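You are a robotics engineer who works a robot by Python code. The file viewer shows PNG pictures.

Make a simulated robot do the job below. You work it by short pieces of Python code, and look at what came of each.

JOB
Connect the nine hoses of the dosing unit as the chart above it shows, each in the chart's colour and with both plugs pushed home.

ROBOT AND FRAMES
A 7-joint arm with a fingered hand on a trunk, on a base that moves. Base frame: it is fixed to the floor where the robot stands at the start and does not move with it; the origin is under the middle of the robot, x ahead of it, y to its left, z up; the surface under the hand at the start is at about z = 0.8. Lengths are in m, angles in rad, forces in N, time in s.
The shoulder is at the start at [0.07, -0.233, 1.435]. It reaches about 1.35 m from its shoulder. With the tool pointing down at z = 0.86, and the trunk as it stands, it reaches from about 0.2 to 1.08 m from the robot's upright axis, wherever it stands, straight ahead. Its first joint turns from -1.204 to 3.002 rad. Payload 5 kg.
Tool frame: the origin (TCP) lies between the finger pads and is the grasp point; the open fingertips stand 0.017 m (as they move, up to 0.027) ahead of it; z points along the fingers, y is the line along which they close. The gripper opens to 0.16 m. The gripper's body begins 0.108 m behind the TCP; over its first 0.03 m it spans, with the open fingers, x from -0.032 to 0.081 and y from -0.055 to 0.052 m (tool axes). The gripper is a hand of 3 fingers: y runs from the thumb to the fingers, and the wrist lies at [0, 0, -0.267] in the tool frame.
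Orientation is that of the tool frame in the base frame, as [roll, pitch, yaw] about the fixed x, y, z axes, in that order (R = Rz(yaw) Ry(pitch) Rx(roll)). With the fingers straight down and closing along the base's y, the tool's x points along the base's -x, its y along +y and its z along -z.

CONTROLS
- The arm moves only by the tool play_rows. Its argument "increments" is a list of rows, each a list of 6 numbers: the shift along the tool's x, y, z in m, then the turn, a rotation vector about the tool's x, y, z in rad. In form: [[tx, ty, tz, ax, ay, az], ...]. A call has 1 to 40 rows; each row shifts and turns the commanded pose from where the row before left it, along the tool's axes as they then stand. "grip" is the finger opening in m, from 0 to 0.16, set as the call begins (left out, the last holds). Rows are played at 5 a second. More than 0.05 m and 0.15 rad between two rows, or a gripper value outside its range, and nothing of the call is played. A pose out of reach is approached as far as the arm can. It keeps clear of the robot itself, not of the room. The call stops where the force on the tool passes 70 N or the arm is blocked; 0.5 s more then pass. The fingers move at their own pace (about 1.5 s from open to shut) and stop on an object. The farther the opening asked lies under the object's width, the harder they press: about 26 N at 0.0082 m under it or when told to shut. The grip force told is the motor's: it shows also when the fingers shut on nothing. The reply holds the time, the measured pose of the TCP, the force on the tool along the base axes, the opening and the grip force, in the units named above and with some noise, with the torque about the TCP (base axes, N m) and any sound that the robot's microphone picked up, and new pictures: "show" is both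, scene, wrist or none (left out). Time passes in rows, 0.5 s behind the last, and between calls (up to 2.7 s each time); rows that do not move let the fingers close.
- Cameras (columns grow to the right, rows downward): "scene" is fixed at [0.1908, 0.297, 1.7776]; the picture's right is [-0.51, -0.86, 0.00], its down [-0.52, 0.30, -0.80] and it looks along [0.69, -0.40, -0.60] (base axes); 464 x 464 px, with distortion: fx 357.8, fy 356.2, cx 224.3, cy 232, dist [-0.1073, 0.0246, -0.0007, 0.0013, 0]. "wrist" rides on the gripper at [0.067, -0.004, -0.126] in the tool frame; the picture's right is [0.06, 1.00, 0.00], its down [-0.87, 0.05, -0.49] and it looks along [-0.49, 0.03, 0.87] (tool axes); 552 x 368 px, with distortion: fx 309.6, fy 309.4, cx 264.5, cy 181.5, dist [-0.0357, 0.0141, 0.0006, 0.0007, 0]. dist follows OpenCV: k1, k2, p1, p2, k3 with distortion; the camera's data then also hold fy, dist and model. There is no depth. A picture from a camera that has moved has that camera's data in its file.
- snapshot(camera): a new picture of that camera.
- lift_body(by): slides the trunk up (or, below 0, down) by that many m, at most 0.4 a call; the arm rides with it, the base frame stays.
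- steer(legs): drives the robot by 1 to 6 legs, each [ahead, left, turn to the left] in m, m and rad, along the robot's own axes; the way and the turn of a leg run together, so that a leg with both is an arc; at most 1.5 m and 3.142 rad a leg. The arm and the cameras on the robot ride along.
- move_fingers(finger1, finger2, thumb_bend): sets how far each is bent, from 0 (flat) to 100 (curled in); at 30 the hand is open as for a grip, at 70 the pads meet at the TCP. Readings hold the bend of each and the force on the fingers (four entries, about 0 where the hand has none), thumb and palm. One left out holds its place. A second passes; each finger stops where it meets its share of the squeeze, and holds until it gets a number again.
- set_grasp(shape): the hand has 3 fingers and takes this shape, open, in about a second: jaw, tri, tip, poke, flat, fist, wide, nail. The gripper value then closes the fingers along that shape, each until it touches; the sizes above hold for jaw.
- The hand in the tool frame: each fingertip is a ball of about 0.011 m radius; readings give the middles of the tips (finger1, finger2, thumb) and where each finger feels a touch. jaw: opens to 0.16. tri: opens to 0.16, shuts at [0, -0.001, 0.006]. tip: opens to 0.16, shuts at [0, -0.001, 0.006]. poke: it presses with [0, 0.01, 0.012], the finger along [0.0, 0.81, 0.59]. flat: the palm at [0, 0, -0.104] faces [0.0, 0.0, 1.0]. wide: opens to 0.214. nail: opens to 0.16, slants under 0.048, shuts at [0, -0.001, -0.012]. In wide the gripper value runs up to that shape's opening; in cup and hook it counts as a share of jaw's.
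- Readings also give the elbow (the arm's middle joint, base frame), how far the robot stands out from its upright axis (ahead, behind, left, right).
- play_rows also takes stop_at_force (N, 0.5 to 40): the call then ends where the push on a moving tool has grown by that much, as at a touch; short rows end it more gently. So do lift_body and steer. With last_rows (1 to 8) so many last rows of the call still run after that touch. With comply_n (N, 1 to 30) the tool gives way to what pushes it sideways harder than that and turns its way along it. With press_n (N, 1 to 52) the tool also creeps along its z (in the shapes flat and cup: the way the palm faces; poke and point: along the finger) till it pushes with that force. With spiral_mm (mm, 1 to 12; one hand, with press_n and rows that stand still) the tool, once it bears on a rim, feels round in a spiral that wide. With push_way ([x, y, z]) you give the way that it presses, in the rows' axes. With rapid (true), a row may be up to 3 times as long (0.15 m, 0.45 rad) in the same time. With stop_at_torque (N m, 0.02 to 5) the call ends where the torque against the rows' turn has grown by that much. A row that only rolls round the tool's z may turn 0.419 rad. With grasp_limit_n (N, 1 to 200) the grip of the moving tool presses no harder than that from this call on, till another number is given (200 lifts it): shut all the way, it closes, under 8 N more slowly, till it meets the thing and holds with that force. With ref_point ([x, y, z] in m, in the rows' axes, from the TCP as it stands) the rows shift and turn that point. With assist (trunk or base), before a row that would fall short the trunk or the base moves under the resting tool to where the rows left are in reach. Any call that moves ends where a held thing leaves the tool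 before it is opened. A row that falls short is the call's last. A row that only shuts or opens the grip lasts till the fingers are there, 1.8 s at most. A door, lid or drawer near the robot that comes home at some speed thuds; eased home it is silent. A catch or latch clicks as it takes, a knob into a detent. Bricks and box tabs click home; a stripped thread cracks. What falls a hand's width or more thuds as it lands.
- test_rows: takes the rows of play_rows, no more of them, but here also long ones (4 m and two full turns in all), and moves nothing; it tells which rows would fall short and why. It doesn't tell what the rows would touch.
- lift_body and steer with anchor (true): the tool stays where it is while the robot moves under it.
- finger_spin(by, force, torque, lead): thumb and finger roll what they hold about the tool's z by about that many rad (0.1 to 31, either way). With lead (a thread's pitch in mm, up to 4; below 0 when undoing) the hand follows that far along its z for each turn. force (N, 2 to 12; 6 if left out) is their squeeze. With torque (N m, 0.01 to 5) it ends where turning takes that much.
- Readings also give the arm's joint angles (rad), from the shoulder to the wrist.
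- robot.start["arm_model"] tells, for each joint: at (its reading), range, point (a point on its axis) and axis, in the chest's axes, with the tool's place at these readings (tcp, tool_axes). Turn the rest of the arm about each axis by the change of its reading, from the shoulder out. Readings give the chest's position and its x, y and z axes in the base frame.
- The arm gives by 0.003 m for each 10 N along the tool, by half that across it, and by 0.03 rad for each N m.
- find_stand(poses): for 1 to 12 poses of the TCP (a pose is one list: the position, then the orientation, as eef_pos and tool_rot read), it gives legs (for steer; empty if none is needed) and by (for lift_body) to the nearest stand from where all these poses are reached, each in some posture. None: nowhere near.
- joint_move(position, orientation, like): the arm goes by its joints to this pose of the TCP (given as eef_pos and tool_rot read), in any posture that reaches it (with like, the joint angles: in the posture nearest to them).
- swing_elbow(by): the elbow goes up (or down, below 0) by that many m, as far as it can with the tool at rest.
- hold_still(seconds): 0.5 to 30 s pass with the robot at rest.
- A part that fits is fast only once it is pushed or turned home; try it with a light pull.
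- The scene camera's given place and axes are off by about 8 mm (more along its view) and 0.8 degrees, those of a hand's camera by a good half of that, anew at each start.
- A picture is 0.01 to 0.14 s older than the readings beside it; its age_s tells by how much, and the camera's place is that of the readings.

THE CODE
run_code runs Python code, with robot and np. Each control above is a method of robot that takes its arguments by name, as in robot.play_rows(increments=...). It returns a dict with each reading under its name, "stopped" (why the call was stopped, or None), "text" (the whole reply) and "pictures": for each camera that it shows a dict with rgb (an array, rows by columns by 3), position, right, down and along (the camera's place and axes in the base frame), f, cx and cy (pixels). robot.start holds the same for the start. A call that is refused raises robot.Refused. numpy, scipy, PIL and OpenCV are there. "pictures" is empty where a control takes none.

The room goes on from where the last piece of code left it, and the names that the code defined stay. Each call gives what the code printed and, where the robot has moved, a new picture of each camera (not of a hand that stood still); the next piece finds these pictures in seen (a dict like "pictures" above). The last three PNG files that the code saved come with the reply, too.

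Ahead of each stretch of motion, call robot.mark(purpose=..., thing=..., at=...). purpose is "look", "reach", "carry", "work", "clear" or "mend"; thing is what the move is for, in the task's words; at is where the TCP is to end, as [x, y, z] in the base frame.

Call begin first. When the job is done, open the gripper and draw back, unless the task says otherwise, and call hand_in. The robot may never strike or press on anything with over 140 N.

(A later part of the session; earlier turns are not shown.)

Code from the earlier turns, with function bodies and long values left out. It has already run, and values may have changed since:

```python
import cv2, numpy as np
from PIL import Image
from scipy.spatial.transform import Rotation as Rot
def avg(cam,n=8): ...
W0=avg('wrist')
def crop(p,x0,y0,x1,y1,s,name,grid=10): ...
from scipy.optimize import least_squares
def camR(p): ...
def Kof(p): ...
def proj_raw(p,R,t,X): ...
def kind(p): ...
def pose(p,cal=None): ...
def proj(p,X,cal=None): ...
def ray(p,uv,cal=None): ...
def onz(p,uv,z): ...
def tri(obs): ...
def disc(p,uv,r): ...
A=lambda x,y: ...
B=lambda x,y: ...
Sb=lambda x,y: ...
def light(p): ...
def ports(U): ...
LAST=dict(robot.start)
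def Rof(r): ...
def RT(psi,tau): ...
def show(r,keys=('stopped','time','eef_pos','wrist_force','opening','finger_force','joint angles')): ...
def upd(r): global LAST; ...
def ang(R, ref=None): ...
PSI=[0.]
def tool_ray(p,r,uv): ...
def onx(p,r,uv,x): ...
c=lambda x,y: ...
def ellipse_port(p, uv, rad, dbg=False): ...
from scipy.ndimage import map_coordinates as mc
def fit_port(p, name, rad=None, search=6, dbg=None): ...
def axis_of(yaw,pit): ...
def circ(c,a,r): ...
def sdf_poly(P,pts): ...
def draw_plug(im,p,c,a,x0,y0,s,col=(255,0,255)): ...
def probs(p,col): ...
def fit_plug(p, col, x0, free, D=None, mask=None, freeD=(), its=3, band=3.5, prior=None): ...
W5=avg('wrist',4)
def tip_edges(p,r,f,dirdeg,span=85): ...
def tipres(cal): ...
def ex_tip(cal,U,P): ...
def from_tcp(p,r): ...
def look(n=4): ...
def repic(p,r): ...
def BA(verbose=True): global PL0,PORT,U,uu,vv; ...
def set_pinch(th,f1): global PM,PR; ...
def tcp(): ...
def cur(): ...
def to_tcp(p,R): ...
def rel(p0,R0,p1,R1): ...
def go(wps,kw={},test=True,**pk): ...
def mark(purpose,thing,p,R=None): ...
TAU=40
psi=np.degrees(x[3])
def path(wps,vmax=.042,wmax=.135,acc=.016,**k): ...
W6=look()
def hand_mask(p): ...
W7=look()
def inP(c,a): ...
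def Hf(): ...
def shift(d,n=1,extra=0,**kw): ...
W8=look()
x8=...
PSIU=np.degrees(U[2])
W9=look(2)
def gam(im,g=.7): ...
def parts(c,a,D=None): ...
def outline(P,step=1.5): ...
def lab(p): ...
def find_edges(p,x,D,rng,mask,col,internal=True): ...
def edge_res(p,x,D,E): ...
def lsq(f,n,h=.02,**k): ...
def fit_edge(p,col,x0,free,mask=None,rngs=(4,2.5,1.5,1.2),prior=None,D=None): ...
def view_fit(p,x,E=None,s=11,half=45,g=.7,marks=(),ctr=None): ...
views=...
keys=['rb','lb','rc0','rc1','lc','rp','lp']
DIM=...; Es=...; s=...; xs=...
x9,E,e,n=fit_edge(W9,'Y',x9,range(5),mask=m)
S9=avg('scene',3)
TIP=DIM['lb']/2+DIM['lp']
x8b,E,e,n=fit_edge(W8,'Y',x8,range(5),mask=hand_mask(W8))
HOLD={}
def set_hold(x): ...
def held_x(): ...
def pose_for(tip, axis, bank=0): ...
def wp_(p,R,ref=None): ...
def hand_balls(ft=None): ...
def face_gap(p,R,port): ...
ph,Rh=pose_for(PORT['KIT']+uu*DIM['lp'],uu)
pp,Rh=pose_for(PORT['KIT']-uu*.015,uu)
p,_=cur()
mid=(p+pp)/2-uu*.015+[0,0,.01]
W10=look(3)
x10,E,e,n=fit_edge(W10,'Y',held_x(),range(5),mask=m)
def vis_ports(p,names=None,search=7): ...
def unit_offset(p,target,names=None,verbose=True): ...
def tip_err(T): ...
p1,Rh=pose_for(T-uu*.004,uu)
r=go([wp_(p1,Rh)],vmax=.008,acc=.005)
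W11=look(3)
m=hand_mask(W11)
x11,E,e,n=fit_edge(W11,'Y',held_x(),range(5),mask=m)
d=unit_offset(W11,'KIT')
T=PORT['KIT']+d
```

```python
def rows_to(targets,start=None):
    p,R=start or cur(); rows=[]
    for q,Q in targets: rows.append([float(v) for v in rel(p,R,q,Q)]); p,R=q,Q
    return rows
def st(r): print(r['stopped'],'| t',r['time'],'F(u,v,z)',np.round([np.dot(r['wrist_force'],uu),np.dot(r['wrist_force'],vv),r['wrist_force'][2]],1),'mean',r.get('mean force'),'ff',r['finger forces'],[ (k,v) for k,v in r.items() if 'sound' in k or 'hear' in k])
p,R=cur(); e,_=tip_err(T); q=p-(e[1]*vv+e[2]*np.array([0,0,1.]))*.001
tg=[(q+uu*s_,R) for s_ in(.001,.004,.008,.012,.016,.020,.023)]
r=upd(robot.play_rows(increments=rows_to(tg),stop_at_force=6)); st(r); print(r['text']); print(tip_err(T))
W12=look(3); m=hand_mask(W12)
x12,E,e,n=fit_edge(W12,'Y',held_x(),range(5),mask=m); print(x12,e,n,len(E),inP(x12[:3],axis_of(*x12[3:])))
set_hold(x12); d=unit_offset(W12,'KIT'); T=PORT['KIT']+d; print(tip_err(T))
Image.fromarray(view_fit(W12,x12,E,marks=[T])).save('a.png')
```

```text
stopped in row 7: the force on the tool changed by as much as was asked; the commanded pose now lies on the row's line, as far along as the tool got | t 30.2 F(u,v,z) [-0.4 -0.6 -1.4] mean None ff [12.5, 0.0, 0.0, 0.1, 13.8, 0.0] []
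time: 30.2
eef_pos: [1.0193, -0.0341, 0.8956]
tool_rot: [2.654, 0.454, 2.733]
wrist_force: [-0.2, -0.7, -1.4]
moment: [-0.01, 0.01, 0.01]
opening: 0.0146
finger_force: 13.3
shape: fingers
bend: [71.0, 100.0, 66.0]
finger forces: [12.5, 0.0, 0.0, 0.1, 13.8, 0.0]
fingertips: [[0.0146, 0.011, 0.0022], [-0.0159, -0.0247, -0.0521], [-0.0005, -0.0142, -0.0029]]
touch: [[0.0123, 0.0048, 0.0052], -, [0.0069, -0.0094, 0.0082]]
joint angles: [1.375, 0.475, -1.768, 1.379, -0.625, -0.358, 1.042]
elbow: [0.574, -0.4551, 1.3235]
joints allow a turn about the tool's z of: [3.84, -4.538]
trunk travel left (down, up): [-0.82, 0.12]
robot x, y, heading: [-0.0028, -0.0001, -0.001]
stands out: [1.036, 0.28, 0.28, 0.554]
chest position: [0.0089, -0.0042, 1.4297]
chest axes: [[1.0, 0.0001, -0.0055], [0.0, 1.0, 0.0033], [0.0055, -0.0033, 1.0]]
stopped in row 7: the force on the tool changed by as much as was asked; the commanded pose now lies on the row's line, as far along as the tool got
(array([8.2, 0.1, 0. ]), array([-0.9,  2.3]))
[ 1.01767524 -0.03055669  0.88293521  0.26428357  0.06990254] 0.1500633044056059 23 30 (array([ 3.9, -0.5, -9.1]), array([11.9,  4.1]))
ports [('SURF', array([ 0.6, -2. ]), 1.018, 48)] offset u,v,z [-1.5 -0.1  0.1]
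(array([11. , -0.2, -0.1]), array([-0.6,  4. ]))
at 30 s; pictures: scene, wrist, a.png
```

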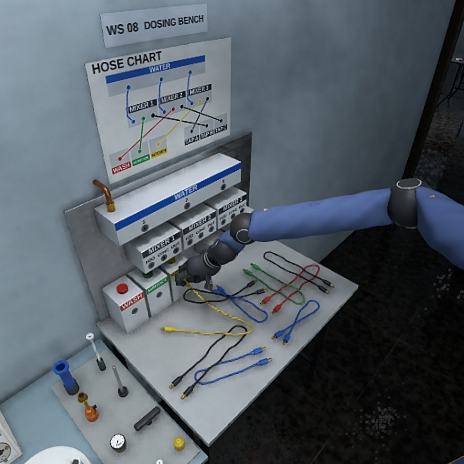

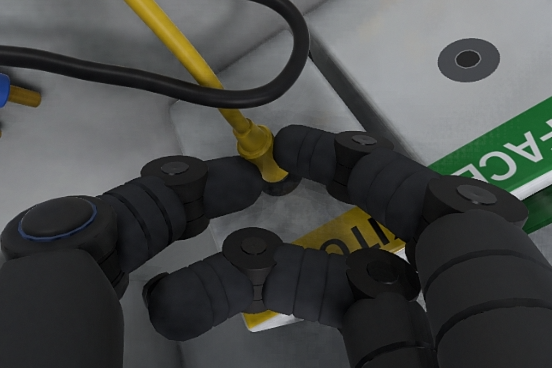

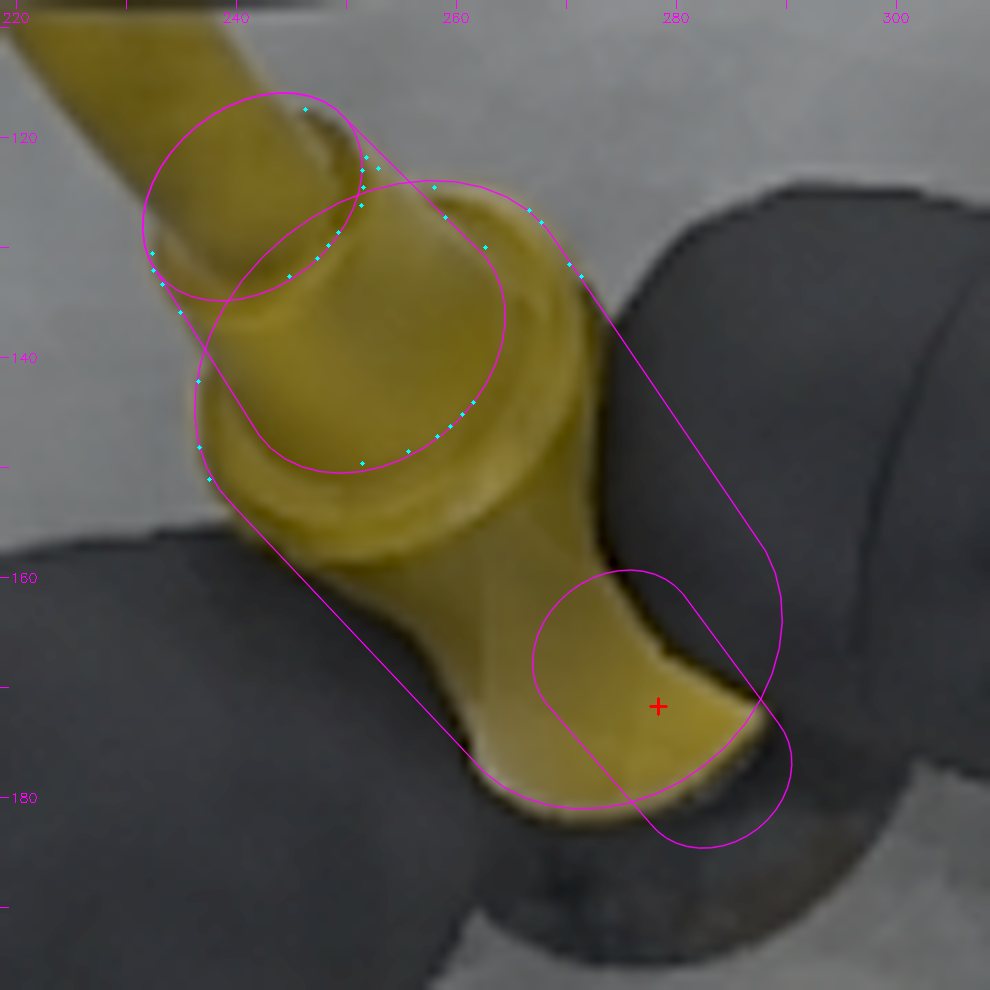

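```python
Z6=[0.]*6
def way(v): return [float(x) for x in Rof(LAST).T@v]
p0_=cur()[0]
r=upd(robot.play_rows(increments=[Z6]*5,press_n=12,push_way=way(uu))); st(r); print(r['text']); print(tip_err(T),(cur()[0]-p0_)@uu)
W13=look(3); m=hand_mask(W13)
x13,E,e,n=fit_edge(W13,'Y',held_x(),range(5),mask=m); print(x13,e,n,len(E),inP(x13[:3],axis_of(*x13[3:])))
d=unit_offset(W13,'KIT'); T=PORT['KIT']+d
xh=np.r_[T-uu*DIM['lb']/2,U[2],0]
Image.fromarray(np.hstack([view_fit(W13,x13,E,s=8,marks=[T]),view_fit(W13,xh,s=8)])).save('a.png')
```

```text
None | t 31.5 F(u,v,z) [-9.5 -1.4  1. ] mean [-7.36, -2.65, -0.13] ff [13.3, 0.0, 0.0, 0.1, 15.4, 0.1] []
time: 31.5
eef_pos: [1.0235, -0.033, 0.8951]
tool_rot: [2.656, 0.451, 2.736]
wrist_force: [-8.8, -3.9, 1.0]
mean force: [-7.36, -2.65, -0.13]
moment: [-0.05, 0.11, 0.08]
opening: 0.0144
finger_force: 15.0
shape: fingers
bend: [71.0, 100.0, 66.0]
finger forces: [13.3, 0.0, 0.0, 0.1, 15.4, 0.1]
fingertips: [[0.015, 0.0109, 0.0008], [-0.0159, -0.0247, -0.0521], [-0.0005, -0.0142, -0.0029]]
touch: [[0.012, 0.0033, 0.0067], -, [0.0072, -0.0093, 0.006]]
joint angles: [1.375, 0.466, -1.766, 1.365, -0.632, -0.349, 1.038]
elbow: [0.5769, -0.4521, 1.322]
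joints allow a turn about the tool's z of: [4.014, -4.538]
trunk travel left (down, up): [-0.82, 0.12]
robot x, y, heading: [-0.0029, -0.0001, -0.001]
stands out: [1.039, 0.28, 0.28, 0.55]
chest position: [0.0073, -0.0059, 1.4291]
chest axes: [[1.0, 0.0, -0.0046], [0.0, 1.0, 0.0035], [0.0046, -0.0035, 1.0]]
(array([15.3, -0.2, -0.7]), array([-0.5,  3.8])) 0.0043175558713042
[ 1.02049493 -0.03064227  0.88310623  0.22336017  0.08752224] 0.28929969023479885 29 37 (array([ 2.5, -1.6, -8.4]), array([9.4, 5.1]))
ports [('SURF', array([-3.2,  0.9]), 1.002, 48)] offset u,v,z [ 0.1 -1.1 -0.5]
at 32 s; pictures: scene, wrist, a.png
```

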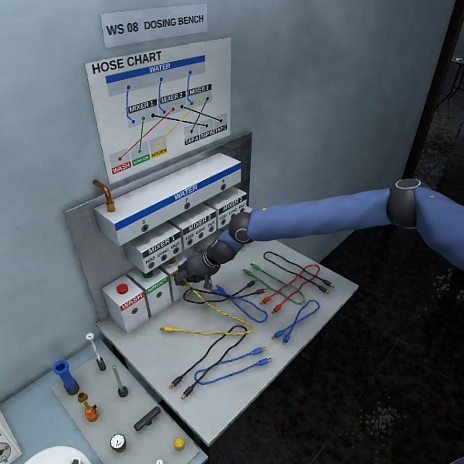

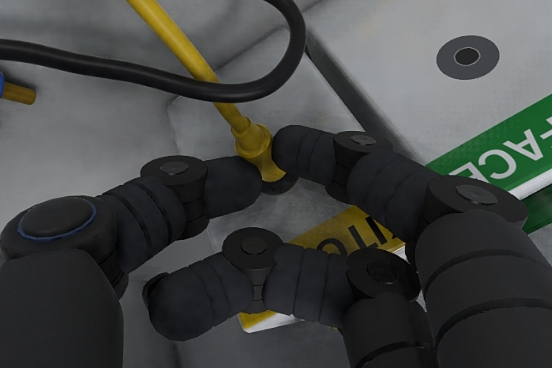

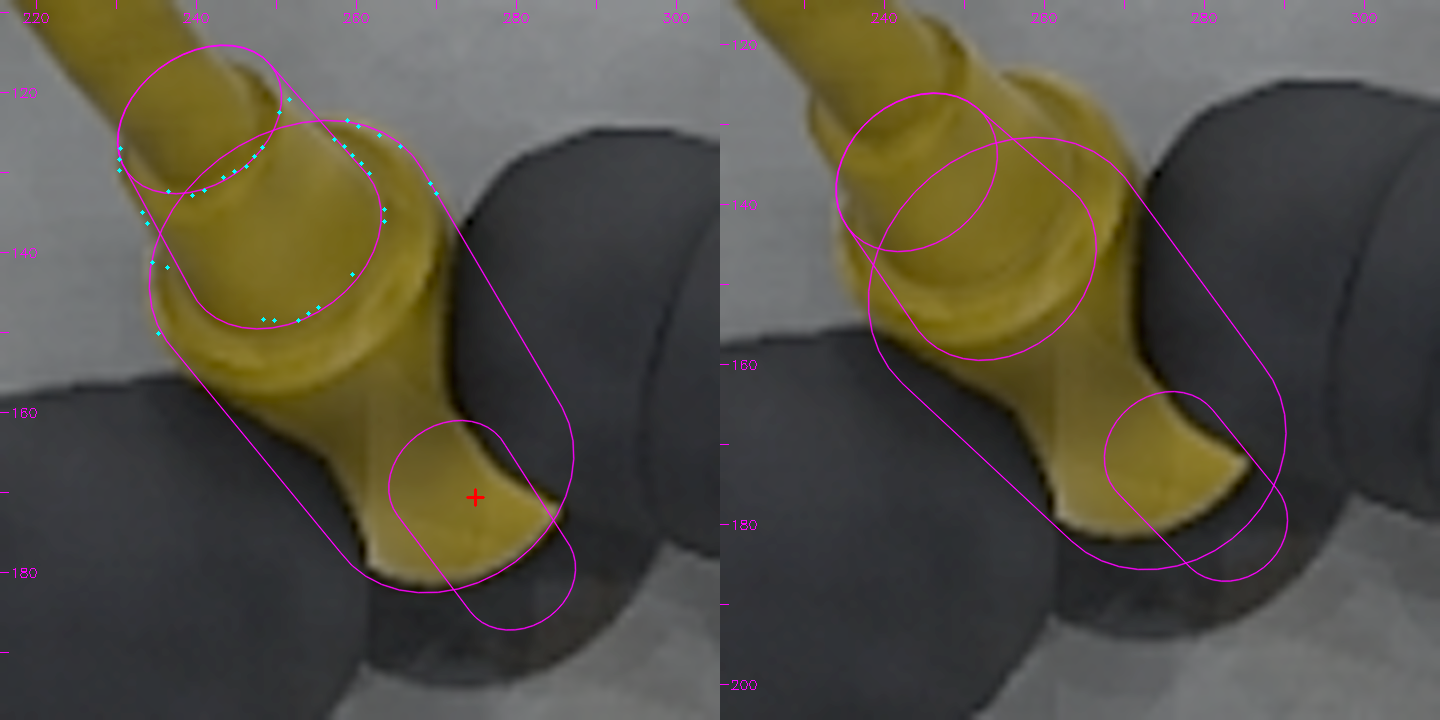

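```python
p,R=cur(); p0_=p
rows=rows_to([(p+[0,0,.001],R),(p+[0,0,.002],R)])+[Z6]*6
r=upd(robot.play_rows(increments=rows,press_n=15,push_way=way(uu))); st(r); print(r['text'][-400:]); print((cur()[0]-p0_)@uu,(cur()[0]-p0_))
W14=look(3); m=hand_mask(W14)
set_hold(x13) if False else None
x14,E,e,n=fit_edge(W14,'Y',x13+np.r_[cur()[0]-p0_,0,0],range(5),mask=m); print(x14,e,n,len(E),inP(x14[:3],axis_of(*x14[3:])))
d=unit_offset(W14,'KIT'); T=PORT['KIT']+d
xh=np.r_[T-uu*DIM['lb']/2,U[2],0]
Image.fromarray(np.hstack([view_fit(W14,x14,E,s=8,marks=[T]),view_fit(W14,xh,s=8)])).save('a.png')
```

```text
None | t 33.3 F(u,v,z) [-9.8 -0.4  0. ] mean [-9.02, -2.44, -0.49] ff [12.9, 0.0, 0.1, 0.1, 14.8, 0.0] [('heard', 'snap')]
.457, -1.763, 1.347, -0.634, -0.339, 1.033]
elbow: [0.578, -0.4479, 1.3227]
joints allow a turn about the tool's z of: [4.014, -4.538]
trunk travel left (down, up): [-0.82, 0.12]
robot x, y, heading: [-0.0028, -0.0001, -0.001]
stands out: [1.045, 0.28, 0.28, 0.546]
chest position: [0.0074, -0.0057, 1.4291]
chest axes: [[1.0, 0.0, -0.0047], [0.0001, 1.0, 0.0034], [0.0047, -0.0034, 1.0]]
heard: snap
0.005698389584992692 [0.00530078 0.00219894 0.00099765]
[ 1.02237696 -0.02918156  0.88501295  0.24036732  0.08295147] 0.1476808151501814 46 51 (array([-1. , -2.1, -7.5]), array([10.4,  4.8]))
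ports [('SURF', array([-2.8, -0.6]), 1.001, 48)] offset u,v,z [ 0.  -0.6 -0.9]
at 33 s; pictures: scene, wrist, a.png
```

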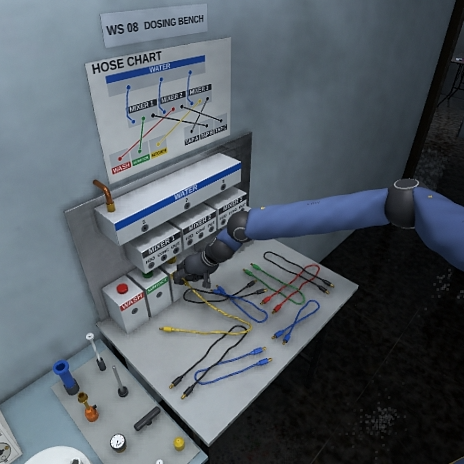

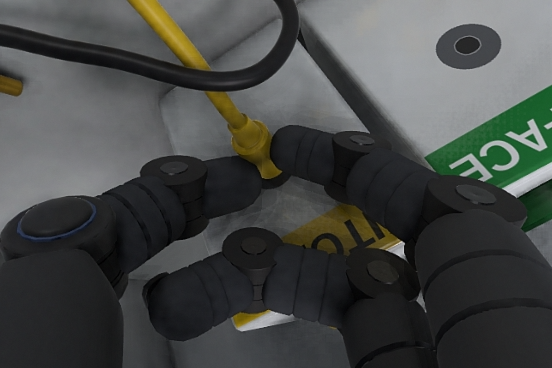

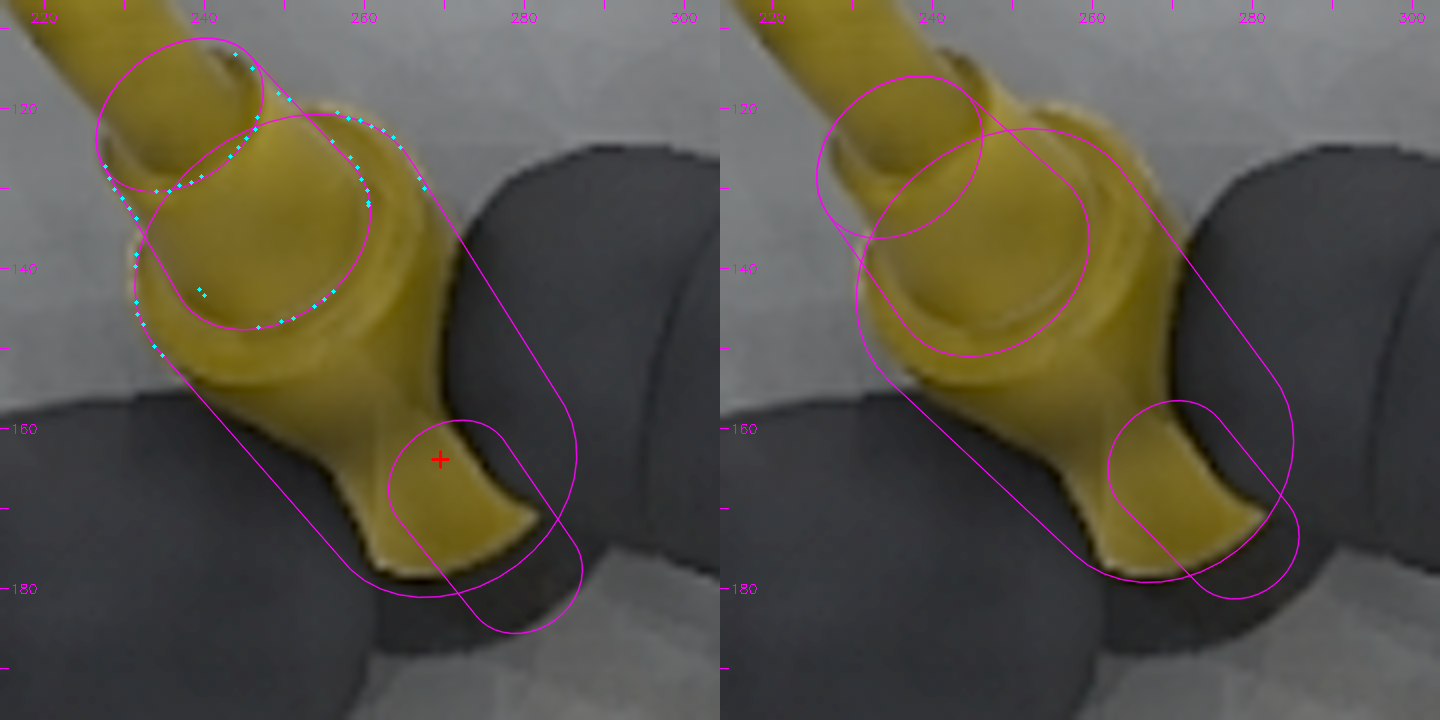

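```python
p,R=cur()
r=upd(robot.play_rows(increments=rows_to([(p-uu*.002,R),(p-uu*.0045,R)])+[Z6]*3)); st(r); print((cur()[0]-p)@uu)
W15=look(2); d=unit_offset(W15,'KIT'); T=PORT['KIT']+d; xh=np.r_[T-uu*DIM['lb']/2,U[2],0]
a1=view_fit(W15,xh,s=8)
mark('clear','yellow hose plug',cur()[0]+[0,0,.04]-uu*.04)
r=upd(robot.move_fingers(finger1=63)); st(r); print(r['fingertips'],r['bend'])
W16=look(2); d=unit_offset(W16,'KIT'); T=PORT['KIT']+d; xh=np.r_[T-uu*DIM['lb']/2,U[2],0]
Image.fromarray(np.hstack([a1,view_fit(W16,xh,s=8)])).save('a.png')
S16=avg('scene',3); crop(S16,120,230,340,410,6,'b.png')
```

```text
None | t 34.4 F(u,v,z) [-2.6  0.3 -2. ] mean [-2.69, 0.18, -2.44] ff [11.9, 0.0, 0.1, 0.0, 14.0, 0.0] []
-0.00014362752209876877
ports [('SURF', array([-2.5, -0.6]), 1.003, 48)] offset u,v,z [-0.2 -0.6 -0.8]
None | t 35.7 F(u,v,z) [-7.2 -2.3  2.1] mean [-2.66, -1.1, 0.02] ff [7.6, 0.0, 0.0, 0.1, 2.4, 0.0] []
[[0.0146, 0.0208, 0.0036], [-0.0159, -0.0247, -0.0521], [0.0006, -0.0146, -0.0038]] [66.0, 100.0, 65.0]
ports [('SURF', array([-3.4, -1.3]), 1.004, 48), ('KIT', array([-2.7, -1. ]), 1.013, 16)] offset u,v,z [-0.5 -0.9 -1. ]
at 36 s; pictures: scene, wrist, a.png, b.png
```

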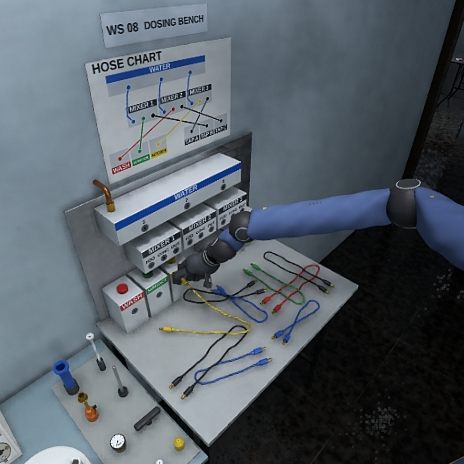

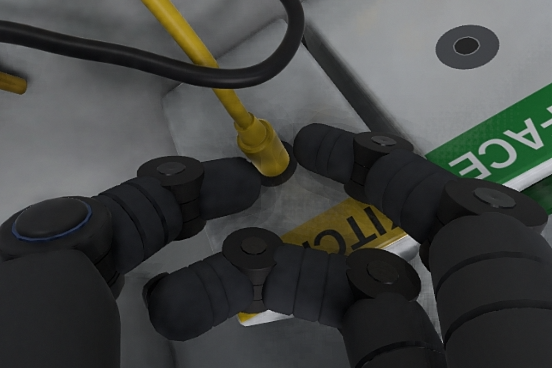

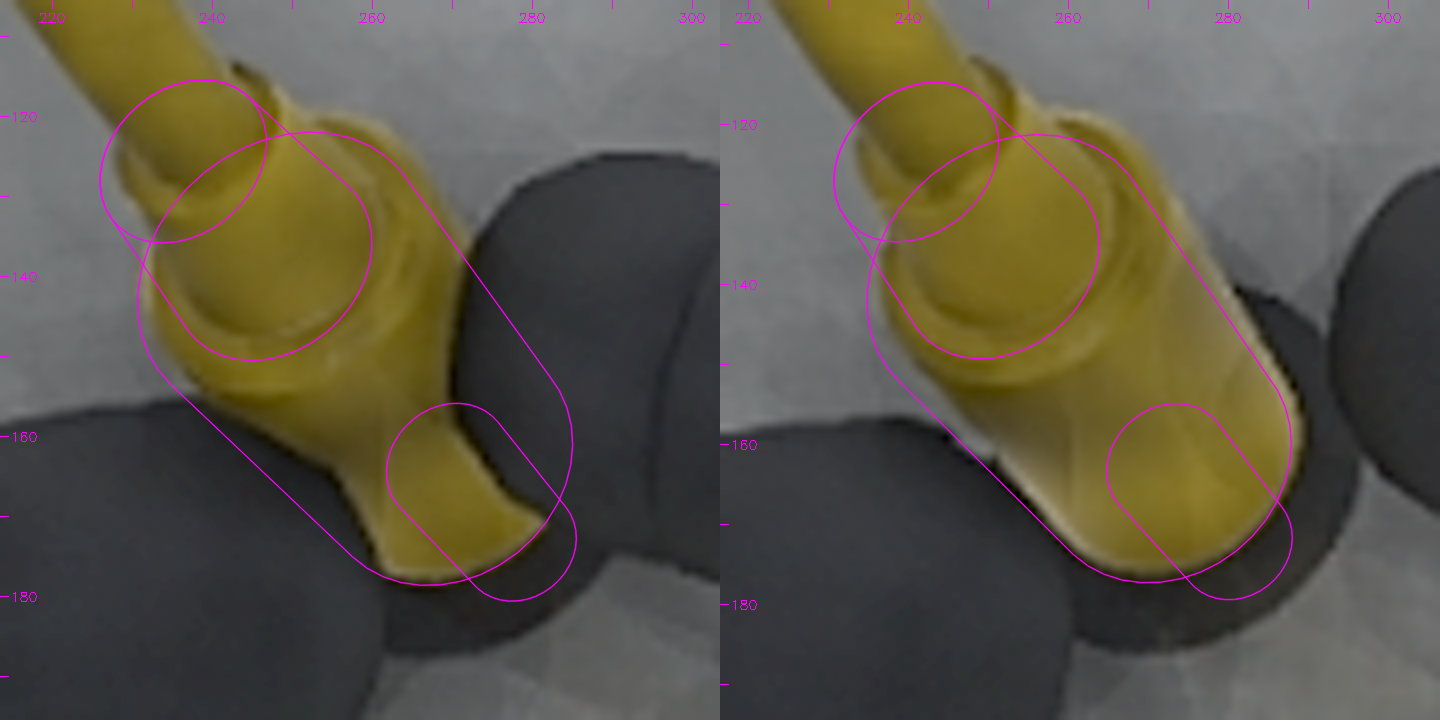

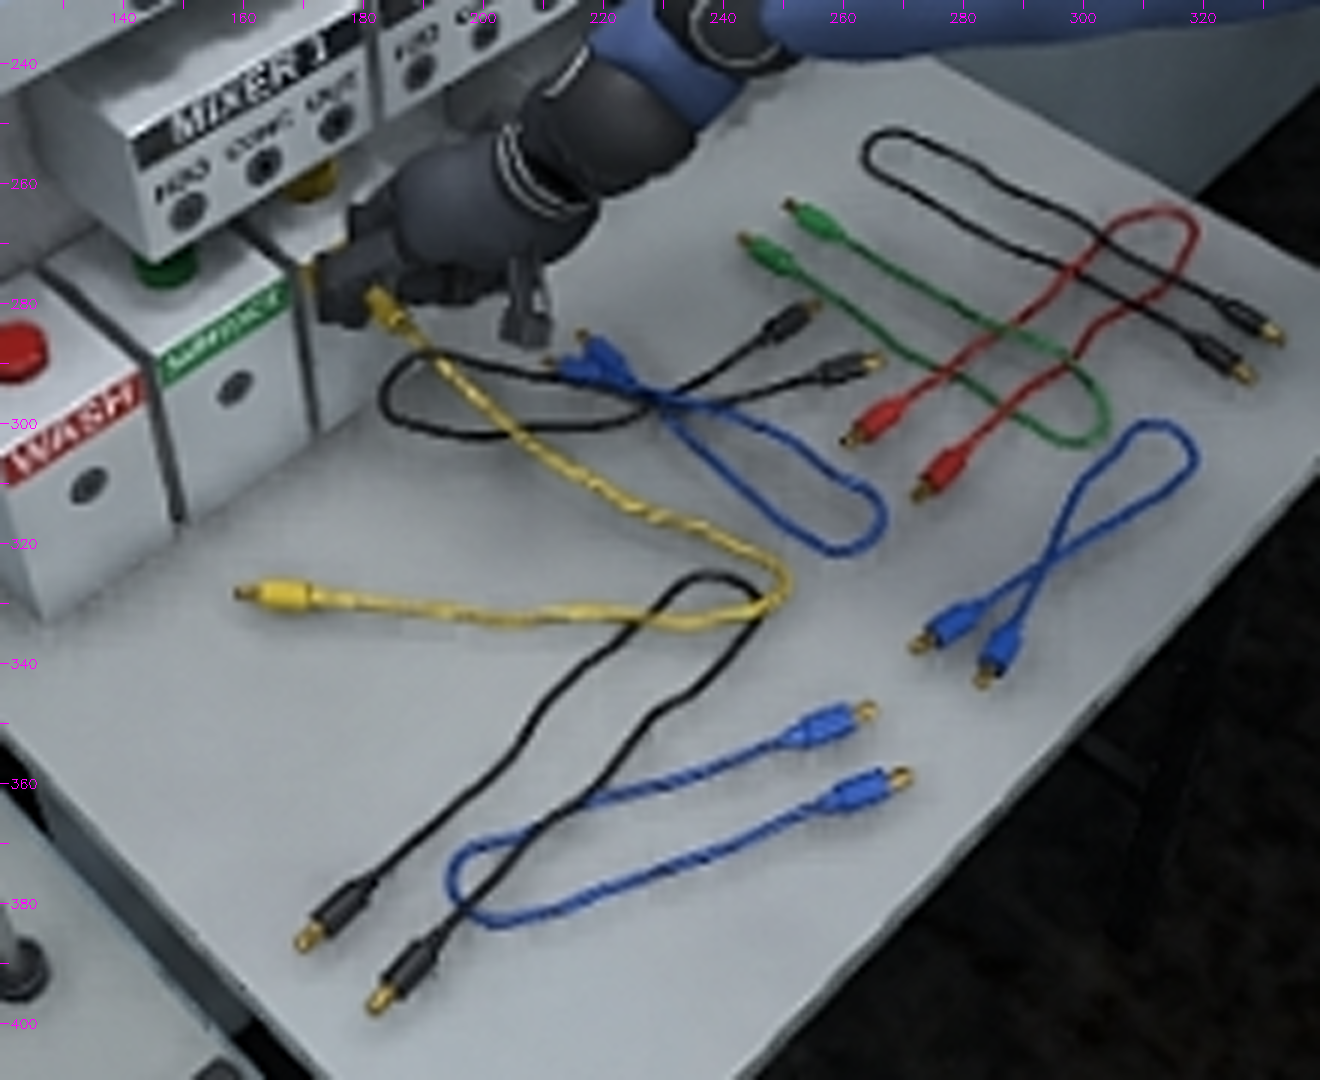

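```python
def UVZ(u,v,z): return np.r_[(PORT['M2C']+uu*u+vv*v)[:2],z]
def uvz(X): d=X-PORT['M2C']; return np.round([d@uu,d@vv,X[2]],4)
p,R=cur(); psi0,tau0=ang(R)
mark('reach','blue hose plug',UVZ(-.078,.015,.815),RT(20,40))
r=go([(p-uu*.014-vv*.003+[0,0,.012],psi0,tau0),(p-uu*.04-vv*.015+[0,0,.045],psi0+3,tau0+2),(UVZ(-.105,.0,.895),20,40)],vmax=.03,blend=.03,acc=.01)
r=upd(robot.hold_still(seconds=.5)); print(r['fingertips'])
W=look(3); S=avg('scene',3)
crop(W,0,0,552,368,2.5,'a.png',20); crop(S,150,230,290,340,9,'b.png')
```

```text
9 rows; err mm [-1.   1.5  0.7] ang [19.8 39.9] bank 0.2 | None t 38.0 F [-0.4, -0.1, -0.4] ff [0.0, 0.1, 0.0, 0.0, 0.1, 0.0] 
[[0.0146, 0.0242, 0.006], [-0.0159, -0.0247, -0.0521], [0.0005, -0.0149, -0.0024]]
at 39 s; pictures: scene, wrist, a.png, b.png
```

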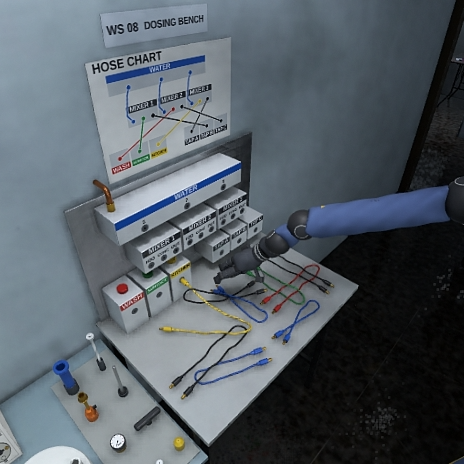

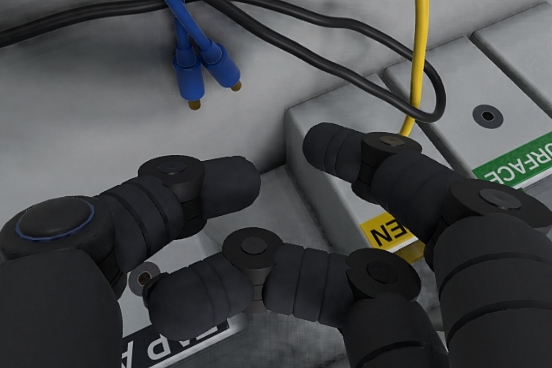

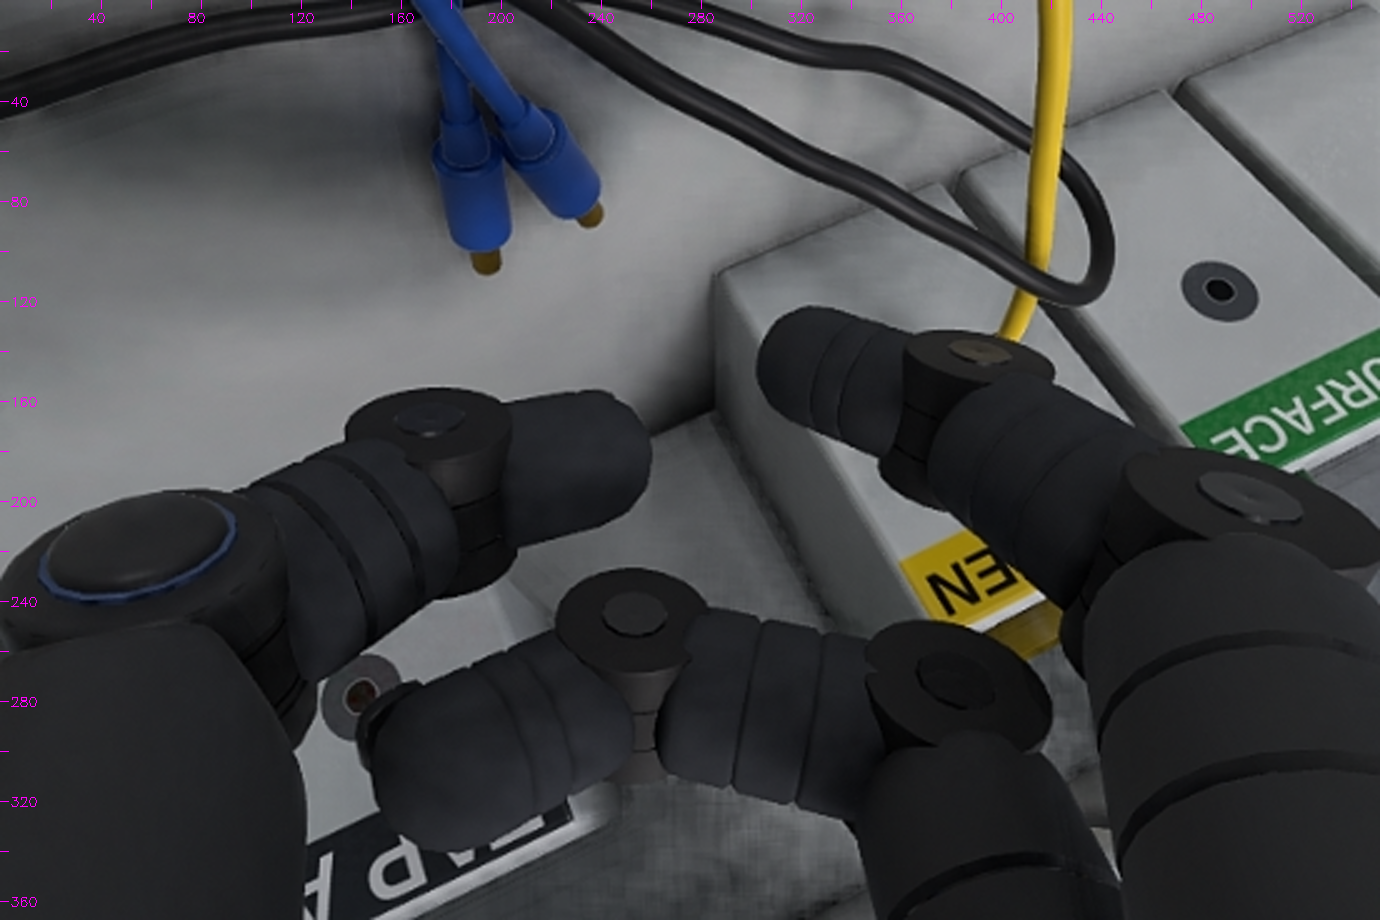

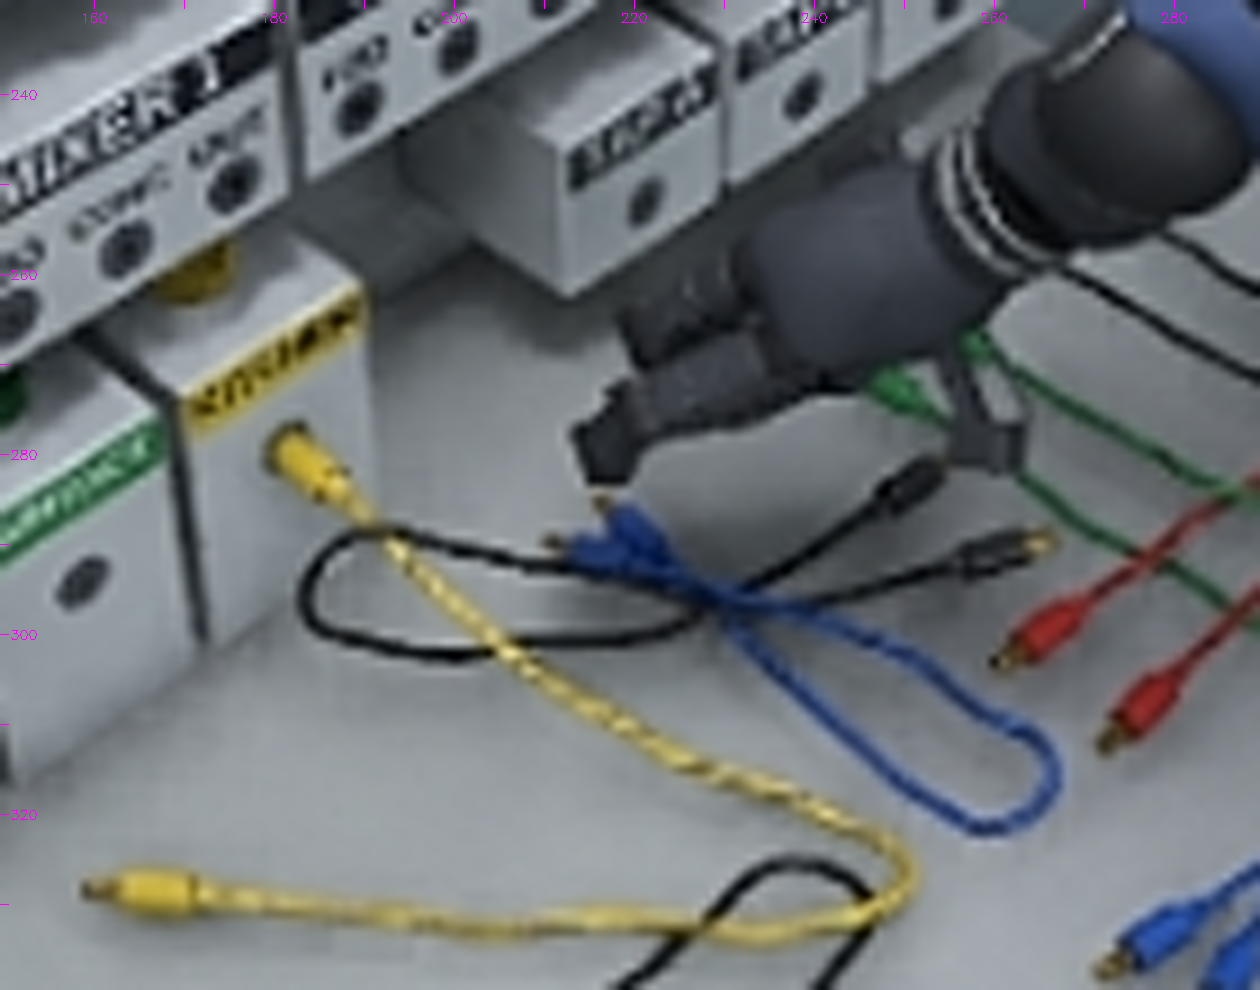

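```python
def init_from(p,tip,rear,z):
    P=onz(p,[tip,rear],z); a=P[0]-P[1]; a/=np.linalg.norm(a); return np.r_[P[1]+a*DIM['lb']/2,np.arctan2(a[1],a[0]),0]
def fit_free(p,col,tip,rear,zs=(.808,.82,.83),mask=None,free=range(5)):
    best=None
    for z in zs:
        x0=init_from(p,tip,rear,z)
        try: o=fit_edge(p,col,x0,free,mask=mask)
        except Exception as ex: print(ex); continue
        print('  z0',z,uvz(o[0][:3]),np.degrees(o[0][3:]).round(1),round(o[2],2),o[3],len(o[1]))
        if best is None or o[3]>best[3]: best=o
    return best
m=hand_mask(W)
oa=fit_free(W,'B',(194.5,105),(186,62),mask=m); ob=fit_free(W,'B',(236,86),(212,53),mask=m)
Image.fromarray(np.hstack([view_fit(W,oa[0],oa[1],s=8),view_fit(W,ob[0],ob[1],s=8)])).save('a.png')
Image.fromarray(np.hstack([view_fit(S,oa[0],s=18,half=18),view_fit(S,ob[0],s=18,half=18)])).save('b.png')
print(unit_offset(W,'KIT'))
```

```text
z0 0.808 [-0.0807 -0.0141  0.8079] [ 7.  -1.6] 0.18 58 61
  z0 0.82 [-0.0807 -0.0141  0.8079] [ 7.1 -1.7] 0.14 59 64
  z0 0.83 [-0.0804 -0.0141  0.8076] [ 7.1 -1.7] 0.13 62 66
  z0 0.808 [-0.0799  0.0061  0.8087] [31.4 -8.4] 0.16 78 79
  z0 0.82 [-0.0799  0.0061  0.8087] [31.5 -8.4] 0.13 79 81
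  z0 0.83 [-0.0792  0.0065  0.8094] [32.3 -4.2] 0.16 50 51
ports [('TA', array([-0.8,  0.8]), 1.002, 18), ('SURF', array([-1.1, -0.4]), 1.007, 48)] offset u,v,z [-0.1 -0.7 -0.3]
[ 0.00007132 -0.00072517 -0.00034716]
at 39 s; pictures: a.png, b.png
```

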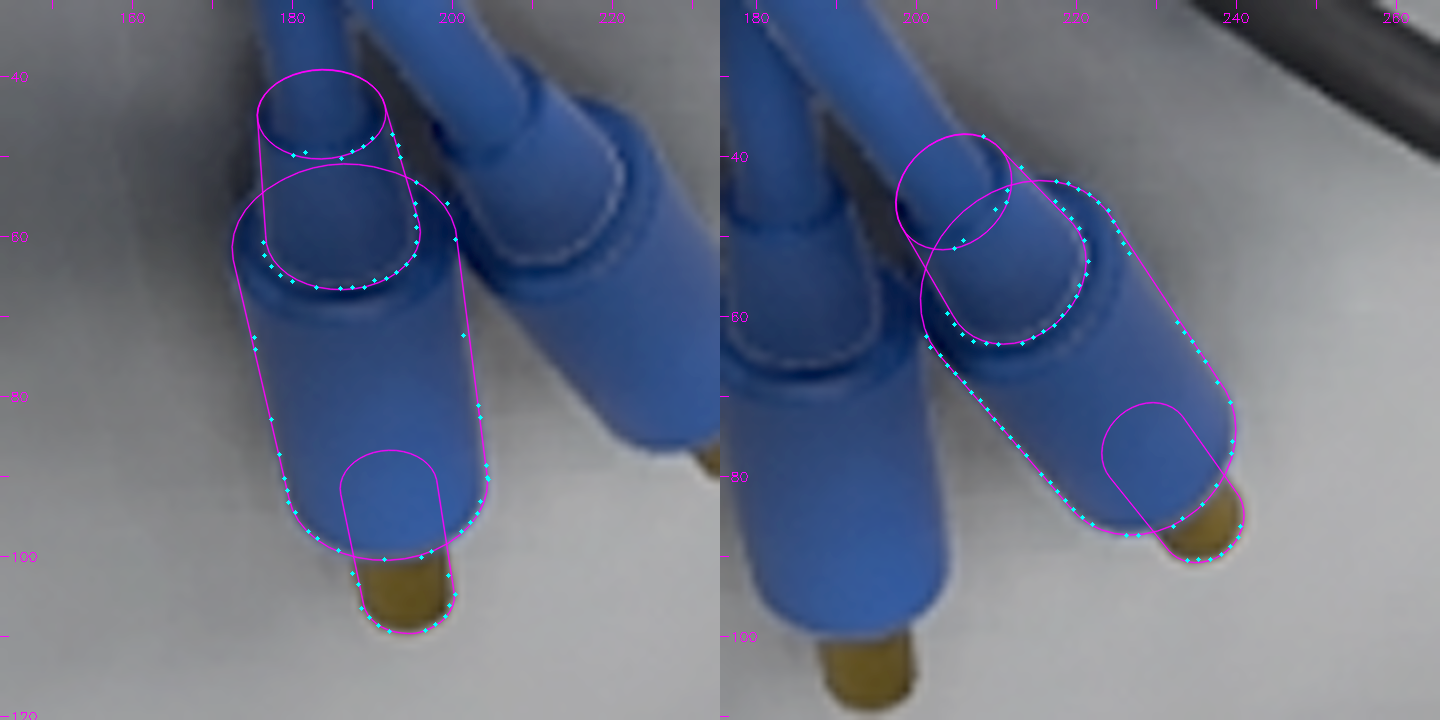

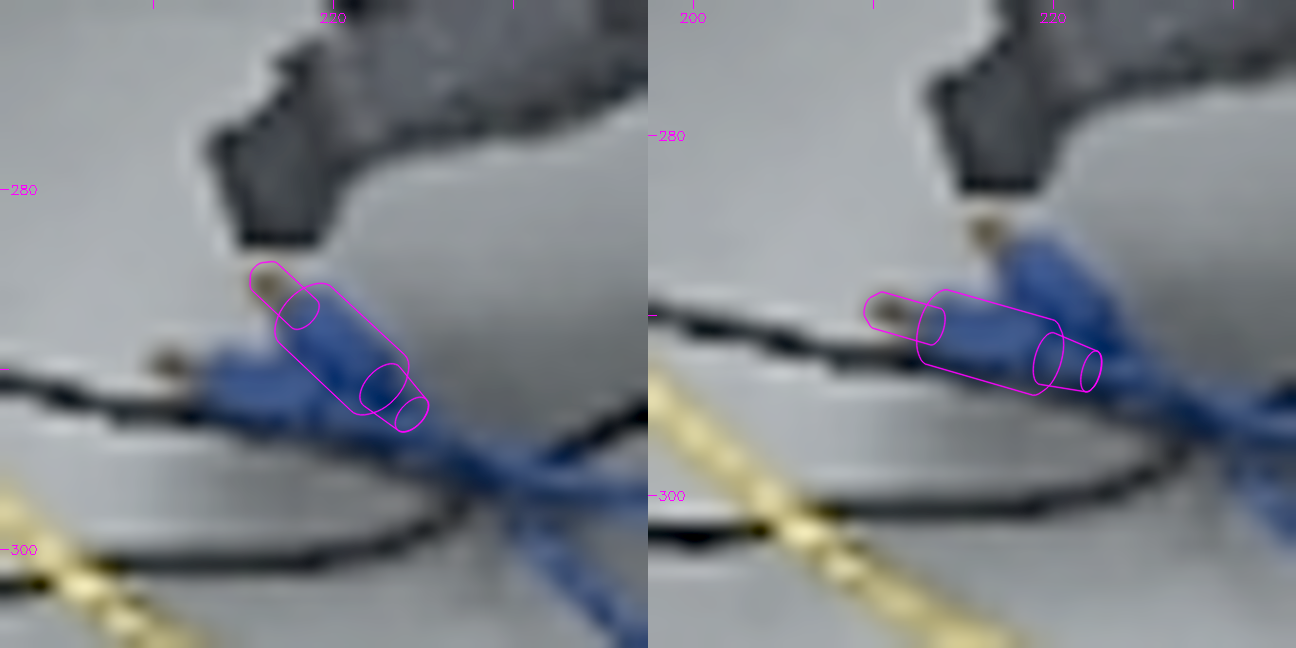

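```python
GOFF=np.array([.0055,.004,-.0055]); GYAW=12
def grasp_pose(x,ref=None,tau=None):
    psi=np.degrees(x[3])-GYAW; ref=PSI[0] if ref is None else ref; psi+=360*np.round((ref-psi)/360)
    f=axis_of(np.radians(psi),0); H=np.stack([f,np.cross([0,0,1.],f),[0,0,1.]],1)
    return x[:3]-H@GOFF,psi,(tau or TAU)
xa=oa[0].copy(); xa[2]=.808
G,ps_,ta=grasp_pose(xa); f=axis_of(xa[3],0); l=np.cross([0,0,1.],f)
mark('reach','blue hose plug',G,RT(ps_,ta))
r=go([(G+f*.030-l*.005+[0,0,.018],ps_,ta)],vmax=.025,acc=.008,kw={})
r=upd(robot.hold_still(seconds=.5))
W=look(3); m=hand_mask(W)
o=fit_edge(W,'B',xa,(0,1,3,4),mask=m); print(uvz(o[0][:3]),np.degrees(o[0][3:]),o[2:],inP(o[0][:3],axis_of(*o[0][3:])))
Image.fromarray(view_fit(W,o[0],o[1],s=7,half=70)).save('a.png')
```

```text
7 rows; err mm [ 1.4 -0.3  1.1] ang [-4.8 40.3] bank 0.1 | None t 40.2 F [0.0, -0.7, 0.2] ff [0.1, 0.0, 0.1, 0.0, 0.1, 0.0] 
[-0.0807 -0.0143  0.808 ] [ 7.19497292 -1.28368742] (0.1771949685873686, 102) (array([-26.4,   2.6, -24.8]), array([12. , -1.3]))
at 41 s; pictures: scene, wrist, a.png
```

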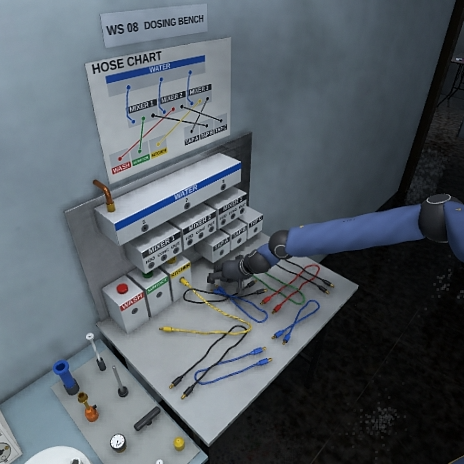

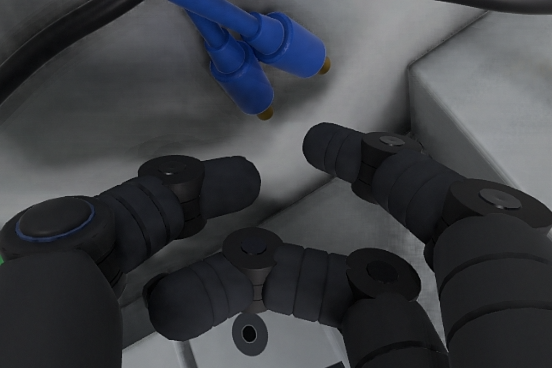

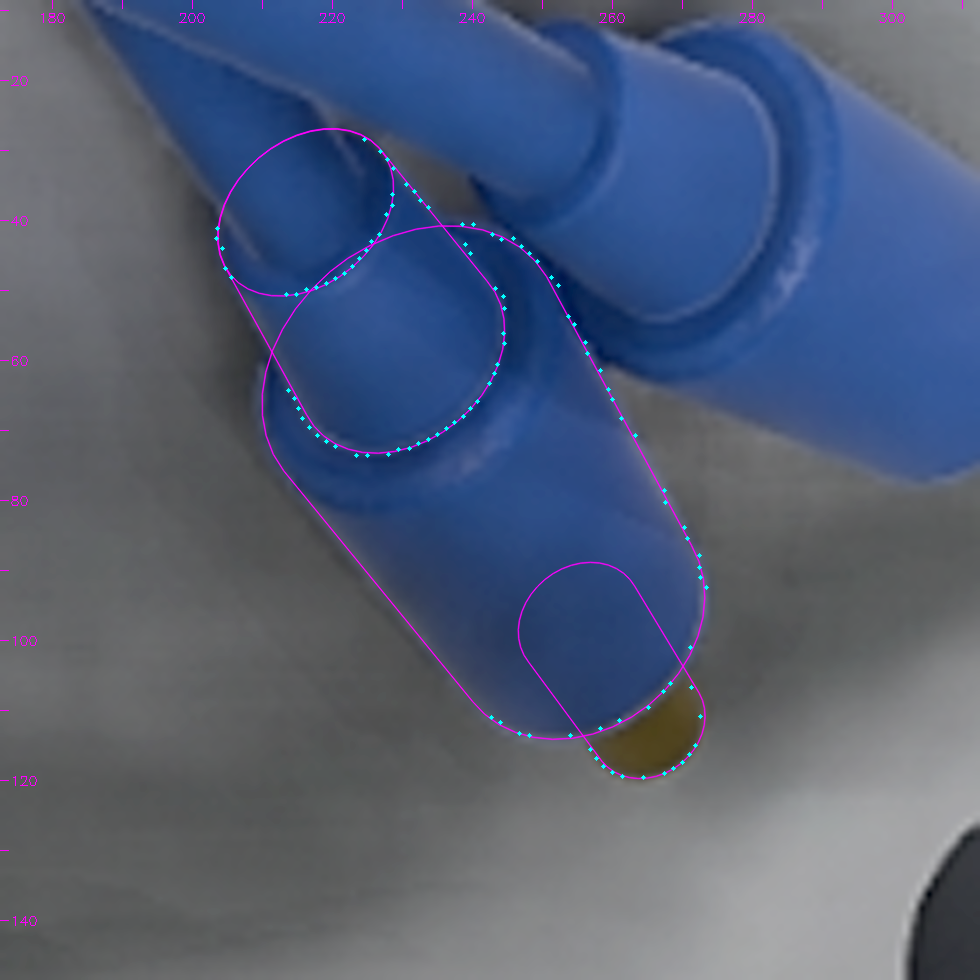

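```python
xa=o[0].copy(); G,ps_,ta=grasp_pose(xa); R=RT(ps_,ta)
offs=[(.030,-.005,.010),(.030,-.005,.003),(.030,-.004,0),(.028,0,0),(.026,.003,0),(.021,.002,0),(.015,.0005,0),(.009,0,0),(.003,0,0),(0,0,0)]
r=upd(robot.play_rows(increments=rows_to([(G+f*a_+l*b_+[0,0,c_],R) for a_,b_,c_ in offs])+[Z6],stop_at_force=6)); st(r); print(((cur()[0]-G)*1000).round(1),r['fingertips'])
W=look(3); m=hand_mask(W)
o=fit_edge(W,'B',xa,(0,1,3,4),mask=m,rngs=(6,4,2.5,1.5,1.2)); print(uvz(o[0][:3]),np.degrees(o[0][3:]),o[2:],inP(o[0][:3],axis_of(*o[0][3:])))
Image.fromarray(view_fit(W,o[0],o[1],s=6,half=85)).save('a.png')
```

```text
None | t 43.8 F(u,v,z) [1.1 0.3 1.3] mean None ff [0.1, 0.0, 0.1, 0.0, 2.5, 0.0] []
[-2.   1.  -0.9] [[0.0146, 0.0242, 0.006], [-0.0159, -0.0247, -0.0521], [0.0002, -0.0157, -0.0081]]
[-0.0832 -0.0086  0.808 ] [12.48783023 -1.91486052] (0.17752067985865239, 67) (array([ 3.3,  7.6, -4.5]), array([17.2, -1.8]))
at 44 s; pictures: scene, wrist, a.png
```

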